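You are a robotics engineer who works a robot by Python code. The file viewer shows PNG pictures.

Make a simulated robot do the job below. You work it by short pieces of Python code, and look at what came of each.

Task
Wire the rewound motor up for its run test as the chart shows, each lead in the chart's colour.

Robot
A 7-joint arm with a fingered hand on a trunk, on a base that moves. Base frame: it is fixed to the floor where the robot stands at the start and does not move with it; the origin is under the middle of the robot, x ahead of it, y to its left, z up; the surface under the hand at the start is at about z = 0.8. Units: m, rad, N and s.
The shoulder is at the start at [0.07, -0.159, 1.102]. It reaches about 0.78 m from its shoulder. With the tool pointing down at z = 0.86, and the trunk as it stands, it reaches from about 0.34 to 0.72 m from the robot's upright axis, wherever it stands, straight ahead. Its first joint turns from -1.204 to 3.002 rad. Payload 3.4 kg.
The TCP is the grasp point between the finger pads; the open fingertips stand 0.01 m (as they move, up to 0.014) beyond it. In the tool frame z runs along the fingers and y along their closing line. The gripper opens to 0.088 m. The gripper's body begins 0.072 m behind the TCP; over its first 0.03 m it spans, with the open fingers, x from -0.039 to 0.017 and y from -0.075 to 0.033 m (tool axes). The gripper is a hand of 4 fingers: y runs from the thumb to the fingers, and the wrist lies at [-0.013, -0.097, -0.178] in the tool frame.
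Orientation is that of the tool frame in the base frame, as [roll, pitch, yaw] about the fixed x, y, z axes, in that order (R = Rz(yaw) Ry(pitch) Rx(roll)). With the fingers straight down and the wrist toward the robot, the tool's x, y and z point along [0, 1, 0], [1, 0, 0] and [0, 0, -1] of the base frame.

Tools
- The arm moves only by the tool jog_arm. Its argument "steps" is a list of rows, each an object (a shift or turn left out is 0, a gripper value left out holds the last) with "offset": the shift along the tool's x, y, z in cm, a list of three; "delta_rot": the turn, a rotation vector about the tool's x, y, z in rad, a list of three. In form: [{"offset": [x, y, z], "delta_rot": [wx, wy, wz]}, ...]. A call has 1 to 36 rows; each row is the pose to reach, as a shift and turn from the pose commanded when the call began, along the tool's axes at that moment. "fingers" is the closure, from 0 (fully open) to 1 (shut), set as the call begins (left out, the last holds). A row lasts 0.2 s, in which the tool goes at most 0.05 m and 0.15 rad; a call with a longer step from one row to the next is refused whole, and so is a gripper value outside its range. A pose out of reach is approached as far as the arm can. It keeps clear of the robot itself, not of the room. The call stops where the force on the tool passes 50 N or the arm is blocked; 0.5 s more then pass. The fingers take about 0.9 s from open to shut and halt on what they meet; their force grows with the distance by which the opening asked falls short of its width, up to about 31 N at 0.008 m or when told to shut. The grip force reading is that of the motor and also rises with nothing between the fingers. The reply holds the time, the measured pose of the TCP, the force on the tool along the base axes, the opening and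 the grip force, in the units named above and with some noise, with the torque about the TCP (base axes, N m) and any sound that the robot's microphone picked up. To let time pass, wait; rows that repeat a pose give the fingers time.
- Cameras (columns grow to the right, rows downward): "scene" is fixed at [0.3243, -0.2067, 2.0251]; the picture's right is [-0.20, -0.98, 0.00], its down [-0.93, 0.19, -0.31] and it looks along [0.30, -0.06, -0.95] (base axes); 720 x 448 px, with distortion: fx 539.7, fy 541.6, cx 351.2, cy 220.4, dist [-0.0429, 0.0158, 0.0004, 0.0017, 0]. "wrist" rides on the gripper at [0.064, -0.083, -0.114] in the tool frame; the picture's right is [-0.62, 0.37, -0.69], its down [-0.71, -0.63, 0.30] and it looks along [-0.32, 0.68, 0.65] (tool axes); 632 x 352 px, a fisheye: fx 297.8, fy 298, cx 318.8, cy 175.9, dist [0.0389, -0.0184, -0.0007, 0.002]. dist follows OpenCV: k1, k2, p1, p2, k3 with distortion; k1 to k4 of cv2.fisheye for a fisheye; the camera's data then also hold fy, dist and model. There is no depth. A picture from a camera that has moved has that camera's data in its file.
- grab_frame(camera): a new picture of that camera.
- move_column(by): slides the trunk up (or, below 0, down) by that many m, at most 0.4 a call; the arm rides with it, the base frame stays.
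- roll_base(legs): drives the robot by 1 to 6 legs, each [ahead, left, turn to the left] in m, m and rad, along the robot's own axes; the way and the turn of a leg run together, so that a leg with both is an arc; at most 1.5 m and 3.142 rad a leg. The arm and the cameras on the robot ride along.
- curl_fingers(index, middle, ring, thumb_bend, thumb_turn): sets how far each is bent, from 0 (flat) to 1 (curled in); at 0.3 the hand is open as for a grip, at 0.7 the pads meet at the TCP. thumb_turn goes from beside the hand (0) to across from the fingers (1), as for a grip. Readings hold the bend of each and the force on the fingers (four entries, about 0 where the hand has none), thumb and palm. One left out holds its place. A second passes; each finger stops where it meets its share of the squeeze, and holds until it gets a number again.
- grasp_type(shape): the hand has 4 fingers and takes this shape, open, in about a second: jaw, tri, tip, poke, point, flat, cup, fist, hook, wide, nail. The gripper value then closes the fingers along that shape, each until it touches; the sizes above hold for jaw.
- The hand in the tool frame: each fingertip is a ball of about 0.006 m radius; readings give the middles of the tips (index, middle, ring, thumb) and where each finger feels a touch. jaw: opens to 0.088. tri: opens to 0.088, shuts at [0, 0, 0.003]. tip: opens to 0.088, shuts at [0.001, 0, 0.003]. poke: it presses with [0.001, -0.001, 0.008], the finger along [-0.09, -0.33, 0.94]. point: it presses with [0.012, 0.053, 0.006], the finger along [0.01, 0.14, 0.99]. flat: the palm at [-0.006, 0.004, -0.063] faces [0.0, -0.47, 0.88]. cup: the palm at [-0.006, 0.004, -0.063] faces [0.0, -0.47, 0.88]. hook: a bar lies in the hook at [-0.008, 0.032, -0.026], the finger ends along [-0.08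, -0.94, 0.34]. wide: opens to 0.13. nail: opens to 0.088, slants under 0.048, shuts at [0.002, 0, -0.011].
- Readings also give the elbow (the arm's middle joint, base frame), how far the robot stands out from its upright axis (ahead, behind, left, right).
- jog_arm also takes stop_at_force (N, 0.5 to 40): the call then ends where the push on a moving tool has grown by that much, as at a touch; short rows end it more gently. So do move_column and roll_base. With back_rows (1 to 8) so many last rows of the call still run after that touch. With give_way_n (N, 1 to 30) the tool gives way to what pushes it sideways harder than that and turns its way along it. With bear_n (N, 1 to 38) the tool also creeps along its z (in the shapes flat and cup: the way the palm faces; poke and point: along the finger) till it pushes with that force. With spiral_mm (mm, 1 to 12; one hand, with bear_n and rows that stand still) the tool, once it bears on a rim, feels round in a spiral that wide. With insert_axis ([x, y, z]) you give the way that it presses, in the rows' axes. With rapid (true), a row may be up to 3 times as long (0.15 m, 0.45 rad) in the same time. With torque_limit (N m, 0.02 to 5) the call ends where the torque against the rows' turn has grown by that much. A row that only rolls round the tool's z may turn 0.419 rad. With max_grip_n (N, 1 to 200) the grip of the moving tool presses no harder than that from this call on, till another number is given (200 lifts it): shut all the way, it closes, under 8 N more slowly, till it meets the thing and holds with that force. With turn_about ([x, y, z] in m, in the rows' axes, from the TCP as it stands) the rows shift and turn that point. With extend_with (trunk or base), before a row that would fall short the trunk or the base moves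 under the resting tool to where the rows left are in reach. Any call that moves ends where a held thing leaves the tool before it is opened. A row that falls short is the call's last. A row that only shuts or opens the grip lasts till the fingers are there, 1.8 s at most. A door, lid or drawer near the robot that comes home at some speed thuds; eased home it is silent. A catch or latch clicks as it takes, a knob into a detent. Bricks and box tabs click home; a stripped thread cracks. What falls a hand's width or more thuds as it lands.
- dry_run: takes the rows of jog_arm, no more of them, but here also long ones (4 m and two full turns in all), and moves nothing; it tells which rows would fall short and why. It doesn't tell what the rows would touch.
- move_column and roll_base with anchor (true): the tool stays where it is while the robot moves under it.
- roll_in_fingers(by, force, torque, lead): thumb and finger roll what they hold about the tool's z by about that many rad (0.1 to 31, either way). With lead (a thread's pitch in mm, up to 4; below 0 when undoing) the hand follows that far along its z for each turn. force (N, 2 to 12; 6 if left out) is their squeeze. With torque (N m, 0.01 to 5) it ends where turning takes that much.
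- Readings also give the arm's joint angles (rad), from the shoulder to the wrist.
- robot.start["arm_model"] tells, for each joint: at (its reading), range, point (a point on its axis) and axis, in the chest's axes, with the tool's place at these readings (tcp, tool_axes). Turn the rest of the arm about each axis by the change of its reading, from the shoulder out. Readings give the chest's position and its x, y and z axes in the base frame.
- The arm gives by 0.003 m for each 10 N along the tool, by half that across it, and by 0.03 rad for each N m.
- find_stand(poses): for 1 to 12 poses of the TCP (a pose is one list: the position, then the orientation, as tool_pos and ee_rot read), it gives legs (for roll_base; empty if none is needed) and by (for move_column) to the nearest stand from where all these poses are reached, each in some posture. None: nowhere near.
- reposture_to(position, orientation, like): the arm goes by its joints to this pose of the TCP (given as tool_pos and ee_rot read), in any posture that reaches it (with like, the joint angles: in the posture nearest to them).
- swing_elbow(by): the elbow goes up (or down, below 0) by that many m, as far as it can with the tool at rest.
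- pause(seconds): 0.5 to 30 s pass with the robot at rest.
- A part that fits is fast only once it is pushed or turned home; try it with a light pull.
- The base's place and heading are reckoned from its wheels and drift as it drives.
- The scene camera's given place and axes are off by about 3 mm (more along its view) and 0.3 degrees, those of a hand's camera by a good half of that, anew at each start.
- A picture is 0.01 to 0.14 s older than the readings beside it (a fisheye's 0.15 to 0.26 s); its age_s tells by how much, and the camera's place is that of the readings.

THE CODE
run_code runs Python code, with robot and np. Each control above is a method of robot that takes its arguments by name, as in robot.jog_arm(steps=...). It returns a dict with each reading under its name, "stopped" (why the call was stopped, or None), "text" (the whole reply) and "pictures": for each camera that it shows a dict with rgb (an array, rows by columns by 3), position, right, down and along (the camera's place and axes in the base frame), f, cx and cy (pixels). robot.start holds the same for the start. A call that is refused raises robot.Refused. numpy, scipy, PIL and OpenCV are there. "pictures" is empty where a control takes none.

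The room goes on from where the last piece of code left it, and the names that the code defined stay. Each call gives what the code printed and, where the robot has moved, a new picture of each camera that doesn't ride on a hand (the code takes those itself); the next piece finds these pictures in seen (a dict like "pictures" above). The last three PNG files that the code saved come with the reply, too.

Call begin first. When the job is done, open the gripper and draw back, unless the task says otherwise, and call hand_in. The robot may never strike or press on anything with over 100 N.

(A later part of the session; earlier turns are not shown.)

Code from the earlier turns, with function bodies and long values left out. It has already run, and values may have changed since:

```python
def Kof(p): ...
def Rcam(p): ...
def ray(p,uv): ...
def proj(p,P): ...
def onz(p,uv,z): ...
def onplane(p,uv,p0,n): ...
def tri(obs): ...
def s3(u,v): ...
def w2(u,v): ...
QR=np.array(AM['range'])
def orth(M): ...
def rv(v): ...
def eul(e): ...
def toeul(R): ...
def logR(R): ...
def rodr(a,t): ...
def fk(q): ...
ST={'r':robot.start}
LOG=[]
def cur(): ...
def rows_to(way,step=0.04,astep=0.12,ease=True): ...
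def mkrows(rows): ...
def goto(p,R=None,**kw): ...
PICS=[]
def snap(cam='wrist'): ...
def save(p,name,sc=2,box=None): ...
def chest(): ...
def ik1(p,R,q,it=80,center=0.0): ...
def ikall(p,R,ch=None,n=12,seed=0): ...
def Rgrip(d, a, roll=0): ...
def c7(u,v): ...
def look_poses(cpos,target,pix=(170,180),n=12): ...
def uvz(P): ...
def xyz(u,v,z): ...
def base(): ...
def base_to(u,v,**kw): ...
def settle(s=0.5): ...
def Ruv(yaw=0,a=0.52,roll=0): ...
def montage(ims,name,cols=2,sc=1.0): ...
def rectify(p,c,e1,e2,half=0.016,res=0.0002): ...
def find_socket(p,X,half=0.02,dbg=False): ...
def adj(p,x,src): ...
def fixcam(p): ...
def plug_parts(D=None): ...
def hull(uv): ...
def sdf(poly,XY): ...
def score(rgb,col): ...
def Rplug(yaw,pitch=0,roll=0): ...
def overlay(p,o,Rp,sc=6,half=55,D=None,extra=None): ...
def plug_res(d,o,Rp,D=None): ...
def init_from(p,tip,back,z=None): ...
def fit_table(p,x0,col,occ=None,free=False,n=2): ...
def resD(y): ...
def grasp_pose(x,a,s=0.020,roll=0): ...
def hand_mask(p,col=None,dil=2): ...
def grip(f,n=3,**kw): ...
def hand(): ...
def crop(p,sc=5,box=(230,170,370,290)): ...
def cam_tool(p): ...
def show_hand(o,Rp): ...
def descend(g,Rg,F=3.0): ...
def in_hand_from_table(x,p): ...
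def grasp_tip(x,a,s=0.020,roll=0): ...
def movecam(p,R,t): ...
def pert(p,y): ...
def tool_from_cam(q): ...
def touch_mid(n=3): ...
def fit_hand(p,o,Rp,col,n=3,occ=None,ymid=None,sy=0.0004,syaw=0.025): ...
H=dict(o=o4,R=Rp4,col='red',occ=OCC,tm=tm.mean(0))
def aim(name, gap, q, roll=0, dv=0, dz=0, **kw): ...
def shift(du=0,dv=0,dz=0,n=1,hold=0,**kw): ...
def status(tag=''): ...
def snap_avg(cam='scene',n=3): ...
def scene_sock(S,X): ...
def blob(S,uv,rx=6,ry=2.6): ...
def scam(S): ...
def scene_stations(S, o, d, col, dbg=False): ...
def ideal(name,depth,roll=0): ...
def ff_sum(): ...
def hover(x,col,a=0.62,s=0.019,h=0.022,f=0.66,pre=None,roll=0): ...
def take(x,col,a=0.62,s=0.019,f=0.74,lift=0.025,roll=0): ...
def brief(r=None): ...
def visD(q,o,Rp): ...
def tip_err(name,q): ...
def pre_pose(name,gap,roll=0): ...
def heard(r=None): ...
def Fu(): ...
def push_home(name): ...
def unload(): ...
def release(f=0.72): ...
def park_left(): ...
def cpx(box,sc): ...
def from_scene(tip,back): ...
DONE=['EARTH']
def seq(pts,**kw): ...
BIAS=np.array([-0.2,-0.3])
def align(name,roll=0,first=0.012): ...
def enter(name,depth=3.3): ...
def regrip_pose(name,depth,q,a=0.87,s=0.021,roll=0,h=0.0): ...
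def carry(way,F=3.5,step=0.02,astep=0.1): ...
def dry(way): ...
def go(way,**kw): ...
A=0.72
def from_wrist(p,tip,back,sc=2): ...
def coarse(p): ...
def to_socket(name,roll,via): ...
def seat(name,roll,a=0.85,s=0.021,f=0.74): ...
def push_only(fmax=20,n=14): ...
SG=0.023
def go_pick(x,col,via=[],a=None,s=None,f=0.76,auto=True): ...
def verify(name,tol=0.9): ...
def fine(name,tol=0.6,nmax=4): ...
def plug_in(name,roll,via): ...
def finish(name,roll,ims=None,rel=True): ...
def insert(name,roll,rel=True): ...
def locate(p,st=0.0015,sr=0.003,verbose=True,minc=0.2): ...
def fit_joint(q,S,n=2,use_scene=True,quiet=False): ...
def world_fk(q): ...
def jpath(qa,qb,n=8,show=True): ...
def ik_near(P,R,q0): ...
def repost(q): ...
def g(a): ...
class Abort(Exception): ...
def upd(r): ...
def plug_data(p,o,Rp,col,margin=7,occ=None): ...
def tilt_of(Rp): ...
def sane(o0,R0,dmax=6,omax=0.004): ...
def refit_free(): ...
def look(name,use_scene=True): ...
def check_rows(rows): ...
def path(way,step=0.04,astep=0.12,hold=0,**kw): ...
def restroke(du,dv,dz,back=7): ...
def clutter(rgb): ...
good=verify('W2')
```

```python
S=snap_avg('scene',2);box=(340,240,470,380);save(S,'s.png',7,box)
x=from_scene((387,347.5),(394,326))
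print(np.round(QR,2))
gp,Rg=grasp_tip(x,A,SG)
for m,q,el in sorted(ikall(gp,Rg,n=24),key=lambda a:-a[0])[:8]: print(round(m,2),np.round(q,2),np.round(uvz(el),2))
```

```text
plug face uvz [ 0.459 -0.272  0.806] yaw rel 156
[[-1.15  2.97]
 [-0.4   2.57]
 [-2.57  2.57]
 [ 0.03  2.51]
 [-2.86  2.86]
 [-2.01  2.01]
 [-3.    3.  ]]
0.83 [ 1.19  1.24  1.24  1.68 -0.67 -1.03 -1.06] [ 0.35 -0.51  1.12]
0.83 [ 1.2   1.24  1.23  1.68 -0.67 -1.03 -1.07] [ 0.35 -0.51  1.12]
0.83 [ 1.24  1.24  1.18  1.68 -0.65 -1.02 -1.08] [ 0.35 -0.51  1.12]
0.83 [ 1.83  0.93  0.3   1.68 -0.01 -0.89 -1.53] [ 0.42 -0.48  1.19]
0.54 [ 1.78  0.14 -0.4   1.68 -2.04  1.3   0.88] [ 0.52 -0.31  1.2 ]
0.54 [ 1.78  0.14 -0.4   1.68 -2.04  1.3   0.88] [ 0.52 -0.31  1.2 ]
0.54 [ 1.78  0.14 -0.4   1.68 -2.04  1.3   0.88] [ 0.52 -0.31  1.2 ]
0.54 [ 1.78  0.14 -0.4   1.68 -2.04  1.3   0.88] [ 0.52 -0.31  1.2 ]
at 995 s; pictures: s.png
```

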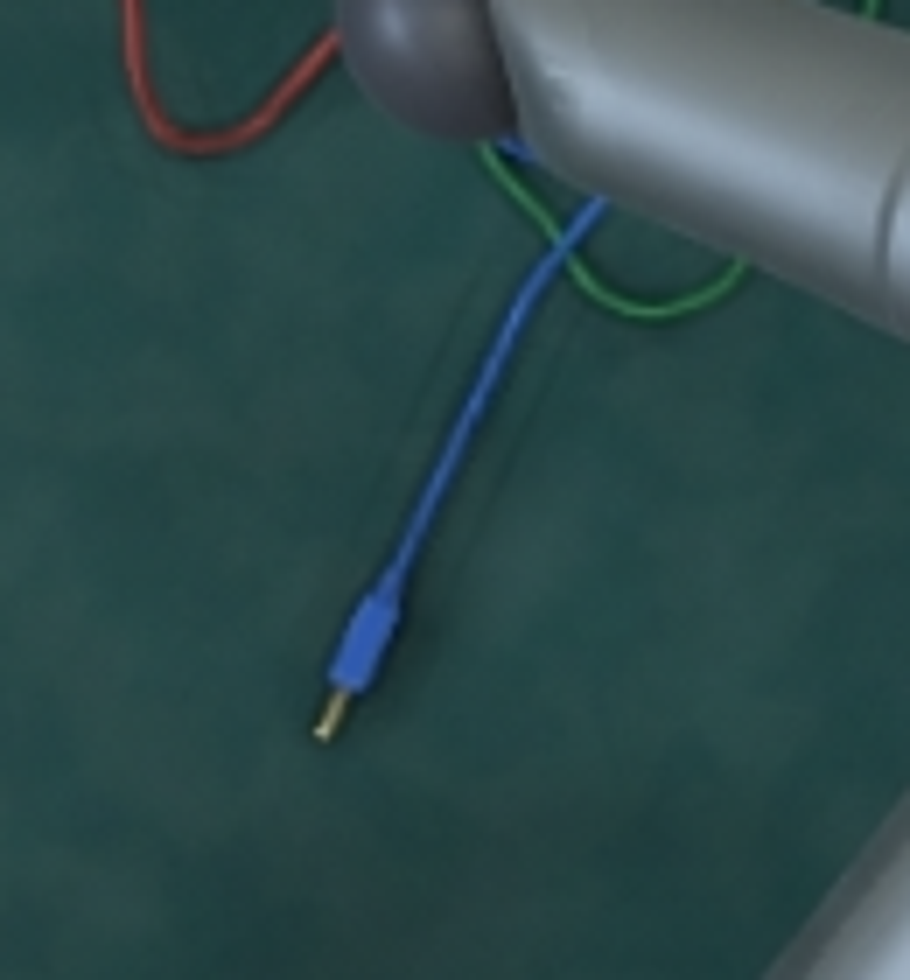

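```python
def ikc(P,R,q0,center=0.3):
    c,Rc=chest(); return ik1(Rc.T@(P-c),Rc.T@R,q0,center=center)
qa=np.array(ST['r']['joint angles'])
qh,e=ikc(gp+[0,0,0.10],Rg,[1.78,0.14,-0.4,1.68,-2.04,1.3,0.88]);print(np.round(qh,2),e)
qs,e=ikc(xyz(0.62,-0.3,1.04),Ruv(0.3,0.5),qa);print(np.round(qs,2),e)
jpath(qs,qh,8)
for s in np.linspace(0,1,9):
    t,Rr,_=world_fk(qs+(qh-qs)*s); d=uvz(Rr@[np.cos(A),0,np.sin(A)]); print('yaw',round(np.degrees(np.arctan2(d[1],d[0]))),'pitch',round(np.degrees(np.arcsin(d[2]))),'z',np.round(uvz(Rr[:,2]),2))
qn,e=ikc(gp+[0,0,0.10],Rg,[1.83,0.93,0.3,1.68,0,-0.89,-1.53]);print(np.round(qn,2),e)
jpath(qs,qn,8)
for s in np.linspace(0,1,9):
    t,Rr,_=world_fk(qs+(qn-qs)*s); d=uvz(Rr@[np.cos(A),0,np.sin(A)]); print('yaw',round(np.degrees(np.arctan2(d[1],d[0]))),'pitch',round(np.degrees(np.arcsin(d[2]))),'z',np.round(uvz(Rr[:,2]),2))
```

```text
[ 2.11  0.09 -0.48  1.91 -2.16  1.36  0.96] 7.223139916551787e-08
[ 2.38  1.03  0.79  2.43  1.06  1.58 -0.37] 4.749939239621271e-07
0.0 tcp [ 0.62 -0.3   1.04] pin [ 0.66 -0.29  1.03] cam [ 0.59 -0.2   1.19] wrist [ 0.5  -0.24  1.19] elbow [ 0.37 -0.49  1.27]
0.12 tcp [ 0.68 -0.32  1.05] pin [ 0.72 -0.3   1.05] cam [ 0.61 -0.2   1.17] wrist [ 0.52 -0.24  1.15] elbow [ 0.4  -0.47  1.28]
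0.25 tcp [ 0.72 -0.31  1.06] pin [ 0.76 -0.29  1.07] cam [ 0.6  -0.19  1.14] wrist [ 0.53 -0.25  1.11] elbow [ 0.42 -0.45  1.29]
0.38 tcp [ 0.73 -0.28  1.07] pin [ 0.76 -0.24  1.08] cam [ 0.58 -0.19  1.11] wrist [ 0.53 -0.27  1.07] elbow [ 0.43 -0.43  1.3 ]
0.5 tcp [ 0.73 -0.23  1.06] pin [ 0.74 -0.19  1.07] cam [ 0.55 -0.2   1.07] wrist [ 0.53 -0.29  1.04] elbow [ 0.45 -0.4   1.3 ]
0.62 tcp [ 0.69 -0.19  1.02] pin [ 0.69 -0.15  1.03] cam [ 0.51 -0.23  1.04] wrist [ 0.54 -0.33  1.02] elbow [ 0.47 -0.38  1.3 ]
0.75 tcp [ 0.63 -0.18  0.98] pin [ 0.61 -0.14  0.98] cam [ 0.48 -0.28  1.03] wrist [ 0.54 -0.36  1.01] elbow [ 0.48 -0.35  1.3 ]
0.88 tcp [ 0.55 -0.21  0.93] pin [ 0.52 -0.18  0.93] cam [ 0.47 -0.33  1.03] wrist [ 0.55 -0.39  1.02] elbow [ 0.49 -0.32  1.3 ]
1.0 tcp [ 0.48 -0.28  0.91] pin [ 0.44 -0.26  0.91] cam [ 0.47 -0.39  1.06] wrist [ 0.56 -0.42  1.03] elbow [ 0.5  -0.3   1.29]
yaw 17 pitch -13 z [ 0.46  0.14 -0.88]
yaw 18 pitch 1 z [ 0.69  0.04 -0.72]
yaw 29 pitch 12 z [ 0.85  0.08 -0.53]
yaw 47 pitch 16 z [ 0.89  0.26 -0.37]
yaw 69 pitch 14 z [ 0.79  0.51 -0.33]
yaw 92 pitch 7 z [ 0.54  0.73 -0.42]
yaw 114 pitch 0 z [ 0.16  0.79 -0.59]
yaw 136 pitch -4 z [-0.25  0.63 -0.74]
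yaw 156 pitch 0 z [-0.6   0.27 -0.75]
[ 2.25  1.19  0.27  1.91 -0.38 -1.01 -1.09] 5.305818205560466e-07
0.0 tcp [ 0.62 -0.3   1.04] pin [ 0.66 -0.29  1.03] cam [ 0.59 -0.2   1.19] wrist [ 0.5  -0.24  1.19] elbow [ 0.37 -0.49  1.27]
0.12 tcp [ 0.66 -0.27  1.03] pin [ 0.7  -0.25  1.03] cam [ 0.6  -0.2   1.19] wrist [ 0.52 -0.25  1.18] elbow [ 0.37 -0.49  1.27]
0.25 tcp [ 0.69 -0.24  1.03] pin [ 0.72 -0.21  1.03] cam [ 0.6  -0.2   1.18] wrist [ 0.53 -0.27  1.16] elbow [ 0.37 -0.49  1.26]
0.38 tcp [ 0.7  -0.22  1.03] pin [ 0.72 -0.18  1.03] cam [ 0.58 -0.21  1.17] wrist [ 0.55 -0.3   1.14] elbow [ 0.37 -0.5   1.25]
0.5 tcp [ 0.68 -0.2   1.02] pin [ 0.69 -0.15  1.02] cam [ 0.56 -0.22  1.15] wrist [ 0.56 -0.32  1.12] elbow [ 0.36 -0.5   1.25]
0.62 tcp [ 0.65 -0.19  1.  ] pin [ 0.65 -0.15  1.  ] cam [ 0.54 -0.25  1.12] wrist [ 0.56 -0.34  1.1 ] elbow [ 0.36 -0.51  1.24]
0.75 tcp [ 0.61 -0.2   0.97] pin [ 0.58 -0.16  0.96] cam [ 0.51 -0.29  1.1 ] wrist [ 0.56 -0.37  1.08] elbow [ 0.36 -0.51  1.23]
0.88 tcp [ 0.55 -0.23  0.93] pin [ 0.51 -0.2   0.93] cam [ 0.49 -0.33  1.07] wrist [ 0.56 -0.4   1.06] elbow [ 0.35 -0.51  1.23]
1.0 tcp [ 0.48 -0.28  0.91] pin [ 0.44 -0.26  0.91] cam [ 0.47 -0.39  1.06] wrist [ 0.56 -0.42  1.03] elbow [ 0.35 -0.52  1.22]
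yaw 17 pitch -13 z [ 0.46  0.14 -0.88]
yaw 32 pitch -5 z [ 0.48  0.35 -0.81]
yaw 47 pitch 1 z [ 0.44  0.52 -0.74]
yaw 64 pitch 5 z [ 0.34  0.64 -0.7 ]
yaw 82 pitch 5 z [ 0.19  0.7  -0.69]
yaw 100 pitch 2 z [-0.    0.69 -0.72]
yaw 119 pitch -1 z [-0.21  0.62 -0.76]
yaw 138 pitch -3 z [-0.41  0.47 -0.78]
yaw 156 pitch 0 z [-0.6   0.27 -0.75]
at 995 s; pictures: none, as the robot has not moved
```

```python
def jcheck(q0,q1): check_rows([world_fk(q0+(q1-q0)*s)[:2] for s in np.linspace(0,1,21)])
def jmove(q1,fr=(1.0,0.6,0.4,0.25,0.15)):
    jcheck(np.array(ST['r']['joint angles']),q1)
    for rep in range(8):
        q0=np.array(ST['r']['joint angles'])
        for s in fr:
            try:
                repost(q0+(q1-q0)*s); break
            except robot.Refused as e: pass
        else: raise Abort('no way by joints')
        if s==1.0: return
    raise Abort('joint move not finished')
go([(xyz(0.68,-0.36,1.05),Ruv(0.1,0.6)),(xyz(0.64,-0.3,1.04),Ruv(0.3,0.55))],step=0.03);brief()
jmove(qn);settle()
p=fixcam(snap());save(p,'w.png',2)
```

```text
t 996.9  uvz [ 0.6414 -0.2994  1.0404] F [-0.6, 0.5, 0.1] open 0.0273 gf 0.0 q [ 2.6   0.79  0.5   2.38  1.1   1.32 -0.22] elbow [ 0.38 -0.45  1.34]
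t 1000.0  uvz [ 0.4812 -0.2824  0.9102] F [-0.4, 0.4, 0.0] open 0.0273 gf 0.1 q [ 2.26  1.19  0.26  1.92 -0.38 -1.01 -1.09] elbow [ 0.35 -0.51  1.22]
at 1000 s; pictures: scene, w.png
```

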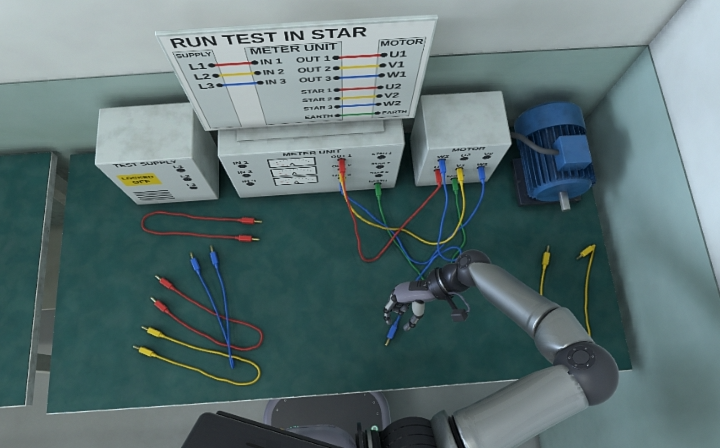

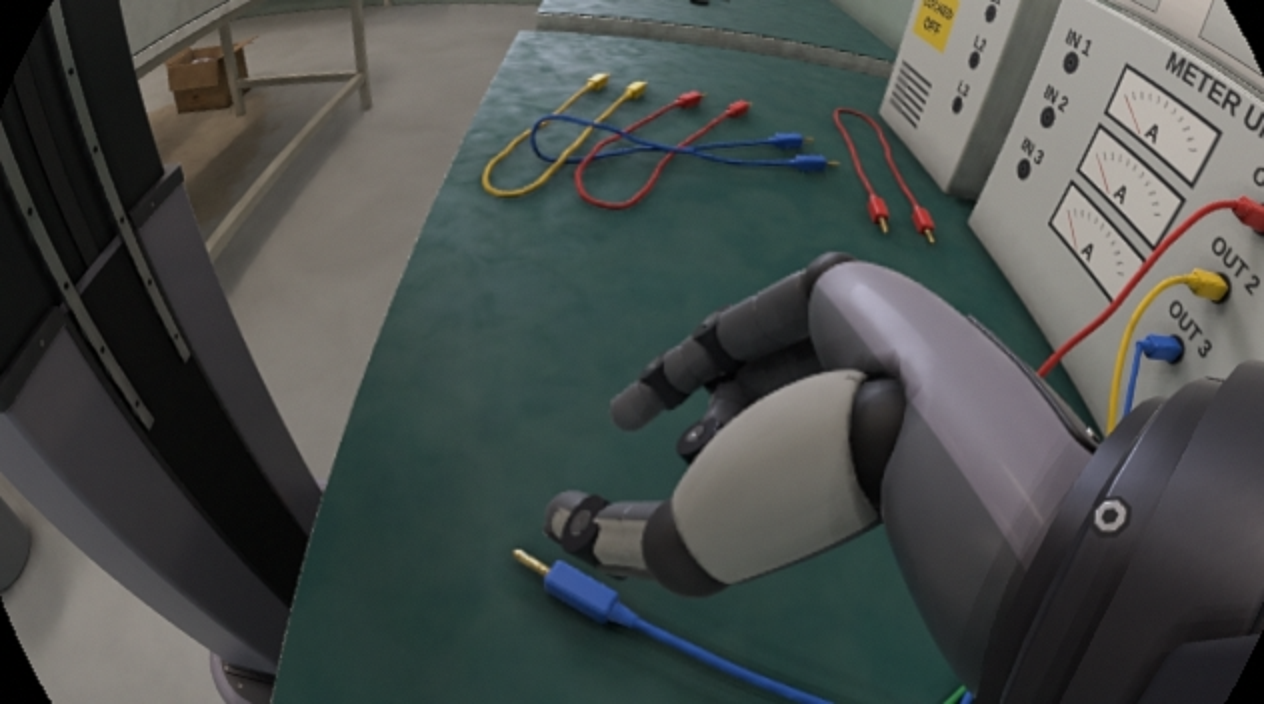

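```python
x=from_wrist(p,(515,553),(612,608))
x,ims0=go_pick(x,'blue',via=[],f=0.76,auto=True);brief()
if ims0: montage(ims0,'m.png')
```

```text
plug face uvz [ 0.465 -0.271  0.806] yaw rel 151
hover fit shift mm [-0.8  0.9] deg -0.7 rms 0.128 pose err [-1.7  0.2  3.3]
t 1002.4  uvz [ 0.4852 -0.2832  0.8347] F [0.2, 0.5, -0.2] open 0.0313 gf 0.0 q [ 1.88  1.13  0.41  1.78 -0.24 -0.86 -1.29] elbow [ 0.38 -0.5   1.19]
down 0 TCP-g [1.2 1.1 1.6] ff [0.0, 0.0, 0.0, 0.0, 0.5, 0.0]
in hand: face [15.3 -1.4 19.8] tip [28.9 -1.4 31.6] tilt 41.2 yaw 0.0 roll 0.2
open 0.005 gf 19.9 ff [20.1, 0.1, 0.0, 0.1, 20.1, 0.0] tips [[0.9, 7.1, 3.1], [-6.6, -2.4, -48.9], [-0.1, -11.1, 1.8]] touch [[0.0009, 0.0053, 0.0032], None, None, [0.0001, -0.0065, 0.0019]] F [-0.22, -0.02, -0.11]
open 0.0047 gf 20.4 ff [20.4, 0.0, 0.0, 0.0, 20.4, 0.0] tips [[0.9, 7.1, 3.1], [-6.6, -2.4, -48.9], [-0.1, -11.1, 1.8]] touch [[0.0012, 0.0048, 0.0031], None, None, [0.0001, -0.0073, 0.0022]] F [0.07, 0.01, -0.07]
in hand: face [14.6 -1.4 19.8] tip [27.  -1.5 32.7] tilt 46.1 yaw -0.6 roll -0.1
t 1010.1  uvz [ 0.4862 -0.2811  0.8352] F [0.6, 0.3, 0.1] open 0.0047 gf 20.4 q [ 1.88  1.12  0.41  1.77 -0.24 -0.87 -1.29] elbow [ 0.38 -0.5   1.19]
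at 1010 s; pictures: scene, m.png
```

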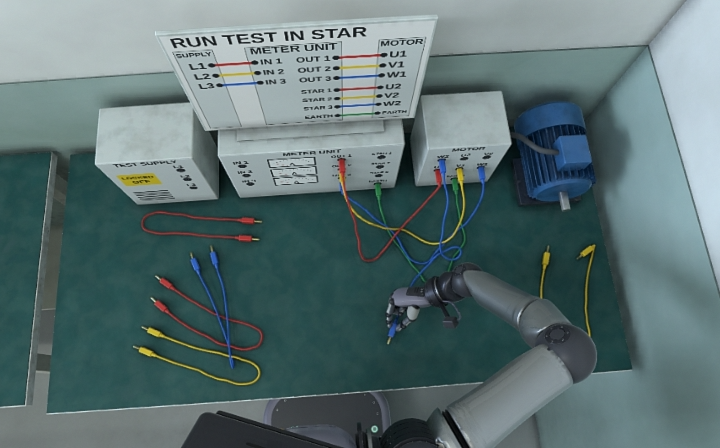

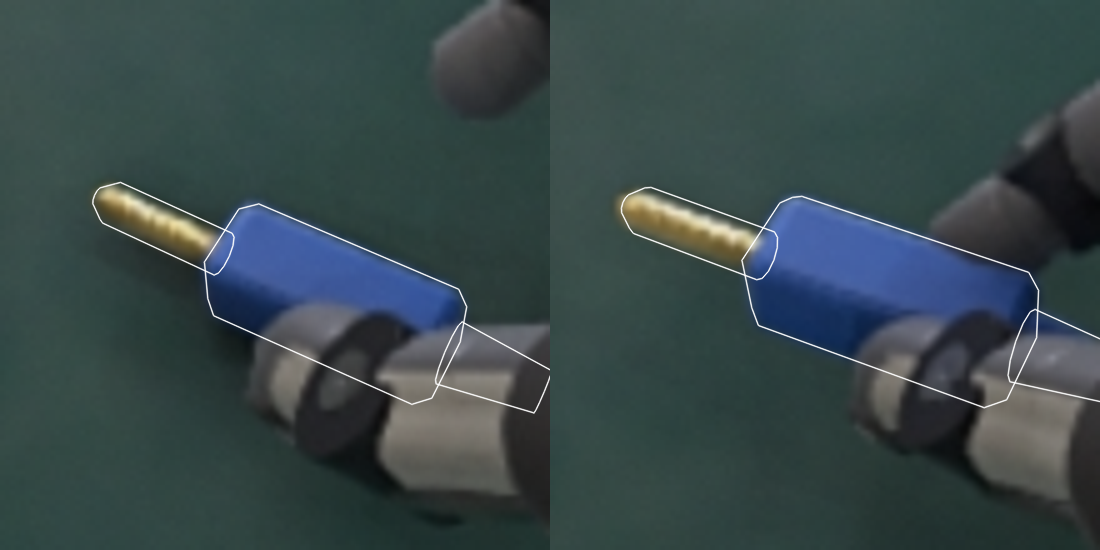

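```python
t,Rr=cur();go([(t+[0,0,0.075],Rr)],step=0.02)
q0=np.array(ST['r']['joint angles']);qs2,e=ikc(xyz(0.65,-0.30,1.01),Ruv(0.2,0.65),qs);print(np.round(qs2,2),e)
jpath(q0,qs2,6)
for s in (0.33,0.66,1.0): jmove(q0+(qs2-q0)*s)
hand();p=refit_free();save(p,'w.png',2)
```

```text
[ 2.36  0.81  0.6   2.35  0.92  1.44 -0.01] 3.5274258122836486e-07
0.0 tcp [ 0.49 -0.28  0.91] pin [ 0.45 -0.26  0.91] cam [ 0.46 -0.38  1.06] wrist [ 0.55 -0.43  1.04] elbow [ 0.34 -0.52  1.22]
0.17 tcp [ 0.56 -0.23  0.94] pin [ 0.54 -0.2   0.94] cam [ 0.5  -0.32  1.08] wrist [ 0.56 -0.39  1.06] elbow [ 0.35 -0.51  1.23]
0.33 tcp [ 0.63 -0.21  0.96] pin [ 0.62 -0.16  0.97] cam [ 0.53 -0.26  1.11] wrist [ 0.56 -0.36  1.08] elbow [ 0.37 -0.5   1.25]
0.5 tcp [ 0.67 -0.21  0.98] pin [ 0.68 -0.16  0.99] cam [ 0.57 -0.23  1.13] wrist [ 0.56 -0.32  1.1 ] elbow [ 0.38 -0.49  1.26]
0.67 tcp [ 0.69 -0.23  0.99] pin [ 0.72 -0.19  1.  ] cam [ 0.6  -0.21  1.15] wrist [ 0.55 -0.29  1.12] elbow [ 0.39 -0.48  1.27]
0.83 tcp [ 0.69 -0.26  1.  ] pin [ 0.72 -0.24  1.  ] cam [ 0.62 -0.2   1.15] wrist [ 0.53 -0.26  1.13] elbow [ 0.4  -0.47  1.29]
1.0 tcp [ 0.65 -0.3   1.01] pin [ 0.7  -0.29  1.01] cam [ 0.61 -0.21  1.16] wrist [ 0.52 -0.23  1.14] elbow [ 0.41 -0.45  1.3 ]
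t 1013.0  uvz [ 0.6285 -0.2076  0.9639] F [-0.8, -0.6, -0.3] open 0.005 gf 20.4 q [ 2.32  1.1   0.36  2.07 -0.01 -0.16 -0.65] elbow [ 0.37 -0.5   1.25]
t 1014.5  uvz [ 0.6966 -0.2247  0.9941] F [-0.3, 0.5, -0.7] open 0.005 gf 20.0 q [ 2.37  0.93  0.45  2.21  0.48  0.61 -0.34] elbow [ 0.39 -0.47  1.28]
t 1016.1  uvz [ 0.6494 -0.2998  1.01  ] F [-0.7, -1.0, -0.3] open 0.005 gf 20.2 q [ 2.37  0.81  0.6   2.36  0.92  1.44 -0.01] elbow [ 0.41 -0.45  1.3 ]
open 0.005 gf 20.2 ff [19.8, 0.1, 0.0, 0.1, 19.7, 0.1] tips [[0.9, 7.1, 3.1], [-6.6, -2.4, -48.9], [-0.3, -9.5, 2.0]] touch [[0.001, 0.0053, 0.0038], None, None, [0.0005, -0.0067, 0.0009]] F [-0.7, -1.0, -0.3]
in hand: face [15.2 -1.2 20. ] tip [28.9 -1.3 31.7] tilt 40.5 yaw -0.3 roll -0.1
at 1017 s; pictures: scene, f.png, w.png
```

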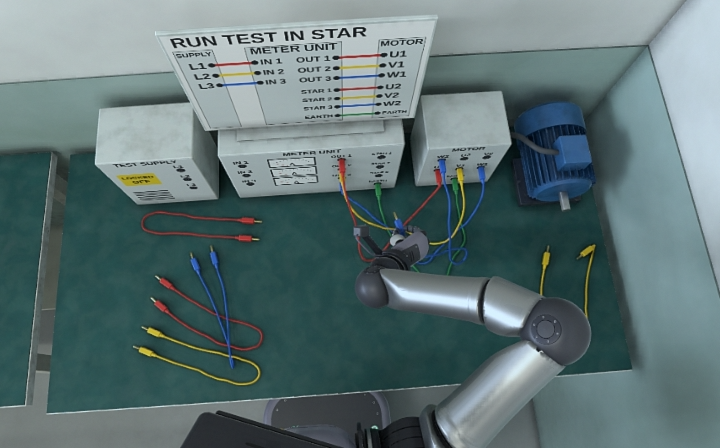

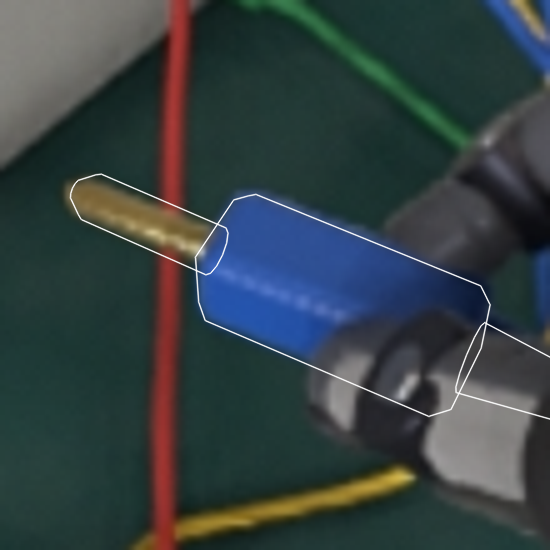

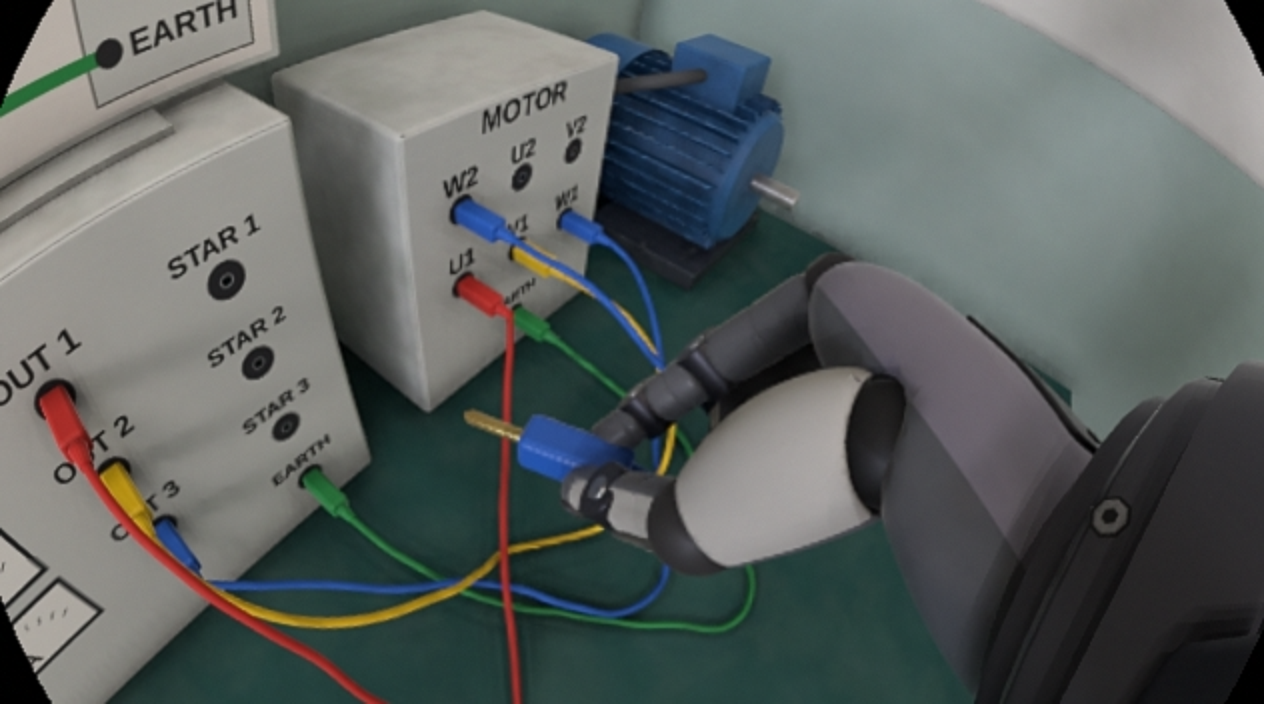

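```python
via=[(xyz(0.69,-0.29,0.95),Ruv(0,0.7,0.2))]
ims=to_socket('STAR3',0.2,via);montage(ims,'a.png');brief();save(PICS[-4],'w.png',2)
```

```text
TCP [ 729.5 -277.1  899.7] F [ 0.5  0.7 -0.6] ff 19.8 19.8 tips [[0.9, 7.1, 3.1], [-0.3, -9.5, 2.0]]  
in hand: face [15.  -1.4 20.1] tip [28.5 -1.5 32. ] tilt 41.4 yaw -0.6 roll 0.0
t 1020.1  uvz [ 0.7499 -0.2766  0.8889] F [0.1, 0.0, -0.8] open 0.005 gf 19.8 q [1.87 0.53 0.7  1.78 0.9  1.21 0.28] elbow [ 0.49 -0.38  1.23]
locate ['STAR1', 'STAR2', 'STAR3'] dt [0.4 0.5 0.2] dr [-1.8  1.1  0.3] rms px 0.02
  scene [(35, -0.26), (85, -0.33)] used 1 in hand: face [15.1 -1.5 19.9] tip [28.7 -1.8 31.7] tilt 40.9 yaw -0.8 roll 0.1
  tip rel STAR3 (u,v,z) mm [-29.3   1.6  -0.7] yaw,pitch deg [0.3 0.4]
locate ['STAR1', 'STAR2', 'STAR3'] dt [-0.7  0.2  0. ] dr [-0.2  0.9 -0.1] rms px 0.01
  scene [(27, -0.4), (87, -0.26)] used 1 in hand: face [14.9 -1.3 20.2] tip [28.2 -1.5 32.3] tilt 42.1 yaw -0.6 roll 0.4
  tip rel STAR3 (u,v,z) mm [-11.6  -0.6   0.1] yaw,pitch deg [-0.1 -0.8]
locate ['STAR1', 'STAR2', 'STAR3'] dt [-0.7  0.1 -0. ] dr [-0.4  0.1 -0.1] rms px 0.02
  scene [(21, -0.08), (87, -0.11)] used 2 in hand: face [15.1 -3.1 18.1] tip [28.8 -4.4 29.7] tilt 40.3 yaw -4.3 roll -0.0
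  tip rel STAR3 (u,v,z) mm [-4.8  1.6  1.6] yaw,pitch deg [3.2 1.7]
locate ['STAR1', 'STAR2', 'STAR3'] dt [-0.6 -0.2  0.1] dr [-0.2 -0.3 -0.2] rms px 0.02
  scene [(20, -0.03), (88, -0.08)] used 2 in hand: face [15.5 -3.2 17.8] tip [29.7 -4.8 28.7] tilt 37.6 yaw -5.0 roll -0.1
  tip rel STAR3 (u,v,z) mm [-2.8  1.5  3. ] yaw,pitch deg [3.3 4.5]
locate ['STAR1', 'STAR2', 'STAR3'] dt [-0.5  0.2 -0. ] dr [-0.3 -0.3 -0.1] rms px 0.04
  scene [(20, -0.06), (88, -0.1)] used 2 in hand: face [16.1 -2.7 17.9] tip [30.6 -3.9 28.5] tilt 36.0 yaw -4.0 roll 0.0
  tip rel STAR3 (u,v,z) mm [-2.8 -0.7  1.6] yaw,pitch deg [2.  5.9]
locate ['STAR1', 'STAR2', 'STAR3'] dt [0.2 0.6 0. ] dr [-0.1  0.2  0.2] rms px 0.02
  scene [(22, -0.03), (87, -0.1)] used 2 in hand: face [15.6 -2.5 18.3] tip [29.3 -3.1 30. ] tilt 40.7 yaw -2.0 roll 0.2
  tip rel STAR3 (u,v,z) mm [-3.3 -1.  -1.9] yaw,pitch deg [0.9 0.9]
t 1030.5  uvz [ 0.7771 -0.2801  0.8858] F [0.5, -0.1, -0.2] open 0.0051 gf 19.9 q [1.83 0.5  0.73 1.65 0.94 1.17 0.2 ] elbow [ 0.5  -0.37  1.22]
at 1030 s; pictures: scene, f.png, a.png, w.png
```

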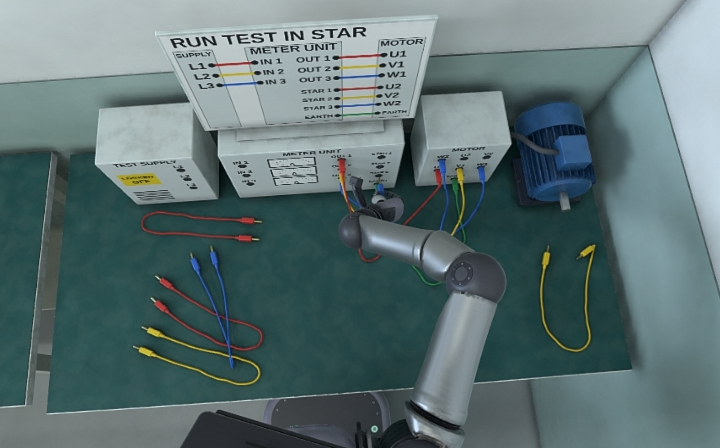

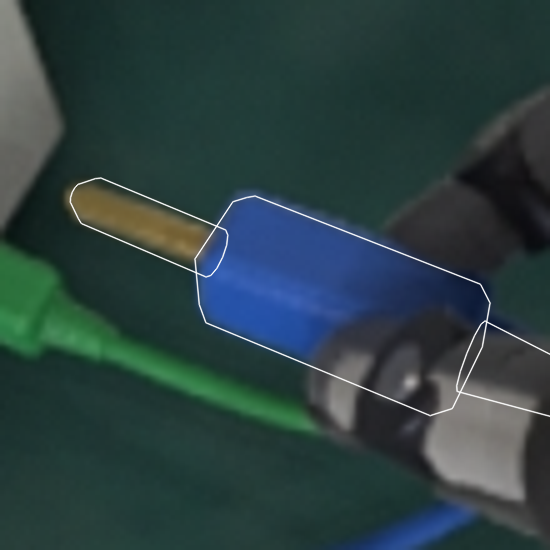

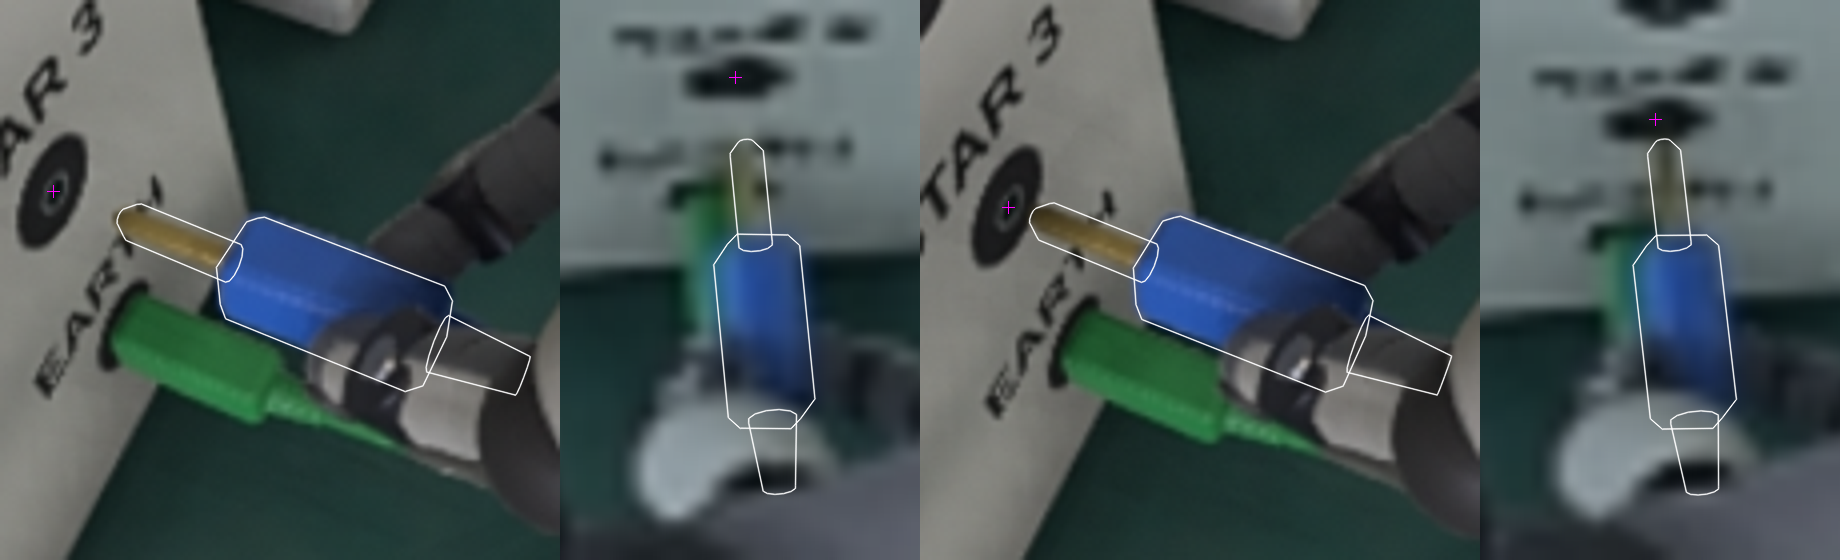

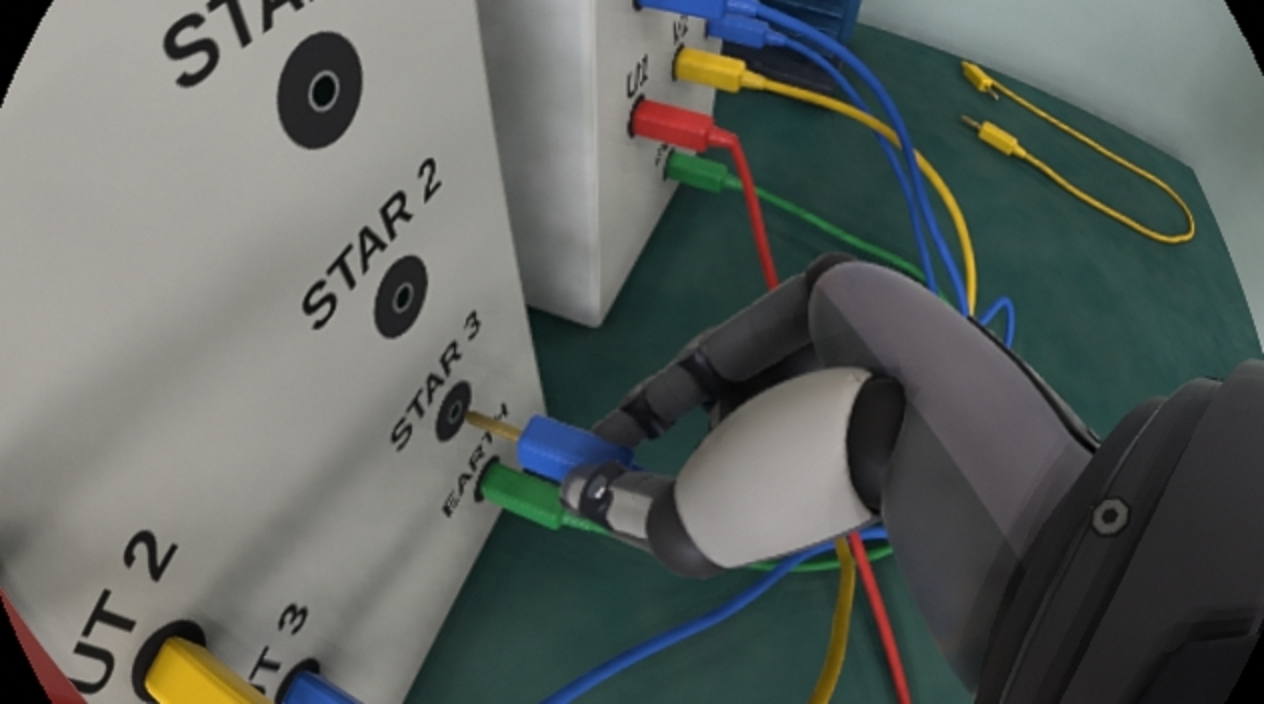

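```python
E=[];HH=[]
for i in range(4):
    q,im=look('STAR3');E.append(H['err']);HH.append((H['o'].copy(),H['R'].copy()))
print(np.mean(E,0),np.std(E,0));hand()
for L in LOG[-16:]: print(L['t'],np.round(uvz(L['tool_pos'])*1000,1),np.round(np.array(L['fingertips'])[[0,3]]*1000,1).tolist())
save(im,'a.png',1.5)
```

```text
locate ['STAR1', 'STAR2', 'STAR3'] dt [0.1 0.6 0. ] dr [-0.2  0.1  0.2] rms px 0.02
  scene [(21, -0.07), (86, -0.1)] used 2 in hand: face [15.7 -2.5 18.3] tip [29.4 -3.3 29.8] tilt 40.0 yaw -2.6 roll 0.2
  tip rel STAR3 (u,v,z) mm [-3.4 -0.8 -1.6] yaw,pitch deg [1.4 1.6]
locate ['STAR1', 'STAR2', 'STAR3'] dt [0.1 0.6 0. ] dr [-0.2  0.   0.2] rms px 0.02
  scene [(22, -0.11), (85, -0.1)] used 2 in hand: face [15.8 -2.9 17.8] tip [29.8 -4.1 29.1] tilt 39.1 yaw -3.8 roll -0.0
  tip rel STAR3 (u,v,z) mm [-3.6 -0.2 -0.7] yaw,pitch deg [2.4 2.8]
locate ['STAR1', 'STAR2', 'STAR3'] dt [0.1 0.6 0. ] dr [-0.3  0.1  0.2] rms px 0.02
  scene [(22, -0.07), (86, -0.11)] used 2 in hand: face [15.3 -2.8 18.3] tip [29.1 -3.9 29.9] tilt 40.0 yaw -3.5 roll 0.1
  tip rel STAR3 (u,v,z) mm [-3.6 -0.2 -1.7] yaw,pitch deg [2.3 1.8]
locate ['STAR1', 'STAR2', 'STAR3'] dt [0.1 0.6 0. ] dr [-0.4  0.2  0.2] rms px 0.02
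  scene [(23, -0.06), (87, -0.12)] used 2 in hand: face [15.3 -2.8 18.3] tip [29.2 -3.9 29.8] tilt 39.7 yaw -3.5 roll 0.0
  tip rel STAR3 (u,v,z) mm [-3.6 -0.2 -1.6] yaw,pitch deg [2.3 2.1]
[-3.5353 -0.3471 -1.434 ] [0.1079 0.2444 0.41  ]
open 0.0051 gf 20.5 ff [19.3, 0.0, 0.1, 0.0, 19.3, 0.0] tips [[0.9, 7.1, 3.1], [-6.6, -2.4, -48.9], [-0.3, -10.7, 2.1]] touch [[0.0011, 0.0049, 0.0026], None, None, [-0.0002, -0.0067, 0.0014]] F [0.34, 0.18, -0.04]
1020.1 [ 749.9 -276.6  888.9] [[0.9, 7.1, 3.1], [-0.3, -9.5, 2.0]]
1020.6 [ 750.  -276.4  888.9] [[0.9, 7.1, 3.1], [-0.3, -9.5, 2.0]]
1021.5 [ 768.8 -277.6  890.7] [[0.9, 7.1, 3.1], [-0.3, -9.5, 2.0]]
1022.0 [ 768.6 -277.7  890.7] [[0.9, 7.1, 3.1], [-0.3, -9.5, 2.0]]
1023.5 [ 776.3 -278.   890.4] [[0.9, 7.1, 3.1], [-0.3, -9.5, 2.0]]
1024.0 [ 776.4 -278.4  890.4] [[0.9, 7.1, 3.1], [-0.3, -9.5, 2.0]]
1025.7 [ 777.4 -278.8  889.4] [[0.9, 7.1, 3.1], [-0.3, -9.5, 2.0]]
1026.2 [ 777.1 -278.5  889.3] [[0.9, 7.1, 3.1], [-0.3, -9.5, 2.0]]
1027.9 [ 777.7 -280.6  888.1] [[0.9, 7.1, 3.1], [-0.3, -9.5, 2.0]]
1028.4 [ 777.6 -280.7  888.1] [[0.9, 7.1, 3.1], [0.6, -10.8, 2.9]]
1030.0 [ 777.  -280.2  885.8] [[0.9, 7.1, 3.1], [0.6, -10.8, 2.9]]
1030.5 [ 777.1 -280.1  885.8] [[0.9, 7.1, 3.1], [0.6, -10.8, 2.9]]
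1031.0 [ 777.1 -280.1  885.8] [[0.9, 7.1, 3.1], [0.6, -10.8, 2.9]]
1031.5 [ 777.1 -280.1  885.8] [[0.9, 7.1, 3.1], [-0.3, -10.7, 2.1]]
1032.0 [ 777.1 -280.1  885.8] [[0.9, 7.1, 3.1], [-0.3, -10.7, 2.1]]
1032.5 [ 777.1 -280.1  885.8] [[0.9, 7.1, 3.1], [-0.3, -10.7, 2.1]]
at 1033 s; pictures: scene, a.png
```

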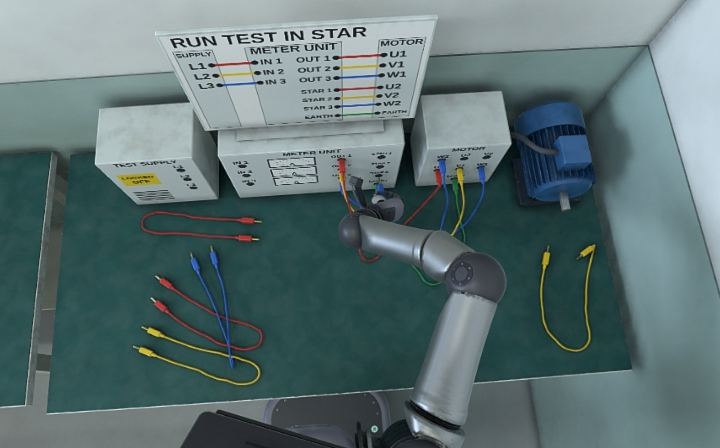

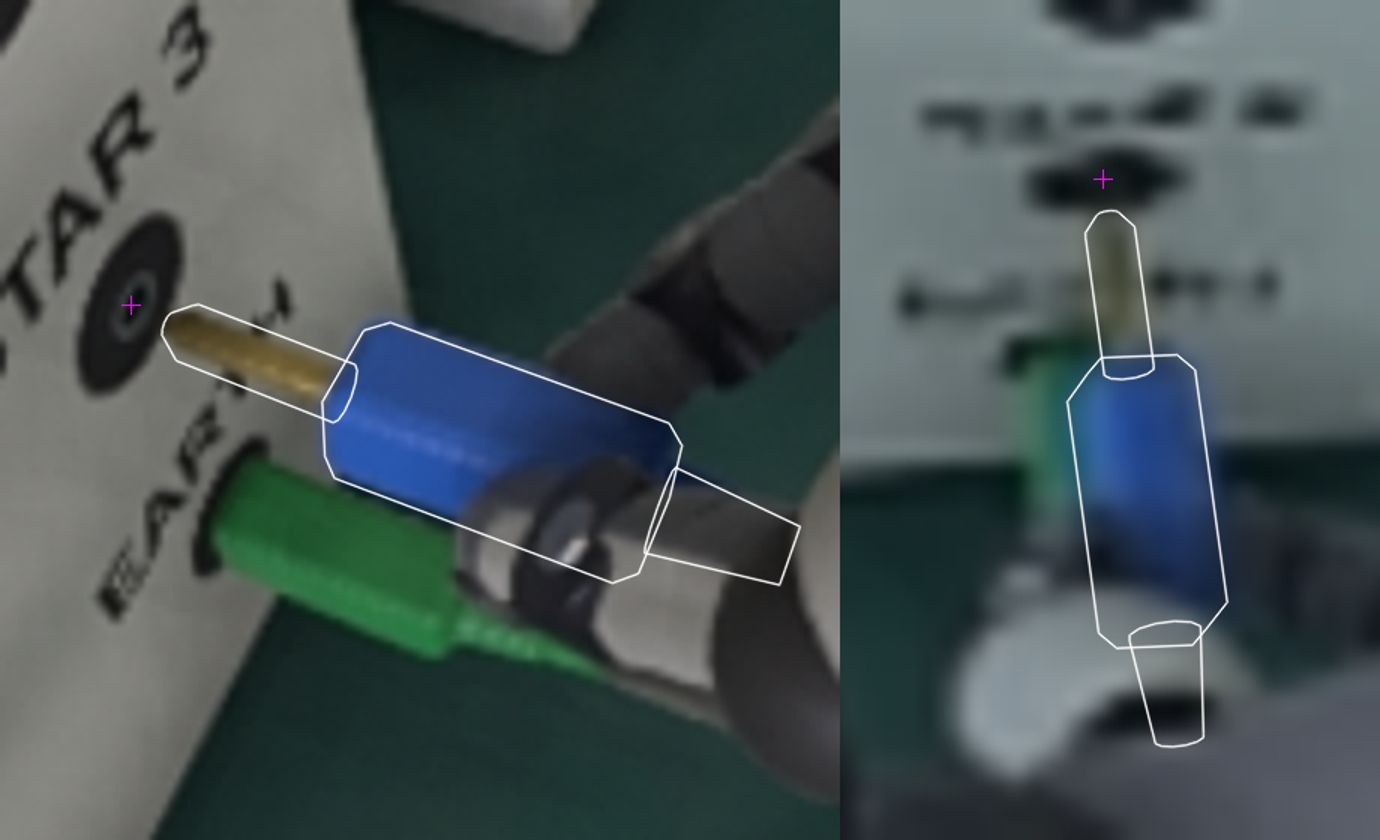

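```python
restroke(0.3,0.15,1.0);q,im=look('STAR3');print(np.round(uvz(cur()[0])*1000,1))
ok,im1=enter('STAR3');save(im1,'a.png',1.5)
```

```text
locate ['STAR1', 'STAR2'] dt [-0.8  1.1 -0.2] dr [0.4 0.6 0.1] rms px 0.01
  scene [(21, -0.03), (89, -0.07)] used 2 in hand: face [15.8 -3.1 17.8] tip [30.1 -4.4 28.6] tilt 37.0 yaw -4.3 roll -0.1
  tip rel STAR3 (u,v,z) mm [-2.1  0.6  0.8] yaw,pitch deg [2.5 4.9]
[ 779.1 -279.8  887.2]
enter TCP [ 783.5 -279.   886.6] F [-0.2 -0.  -0. ] ff 19.2 19.2 tips [[0.9, 7.1, 3.1], [0.3, -10.3, 2.9]]  
locate ['STAR1', 'STAR2'] dt [-0.1  0.2 -0.2] dr [ 0.4 -0.2  0. ] rms px 0.0
  scene [(18, -0.02), (88, -0.08)] used 2 in hand: face [15.8 -3.  17.7] tip [30.2 -4.3 28.5] tilt 36.9 yaw -4.0 roll -0.2
  tip rel STAR3 (u,v,z) mm [3.1 0.1 0.5] yaw,pitch deg [2.3 4.9]
IN
at 1036 s; pictures: scene, a.png
```

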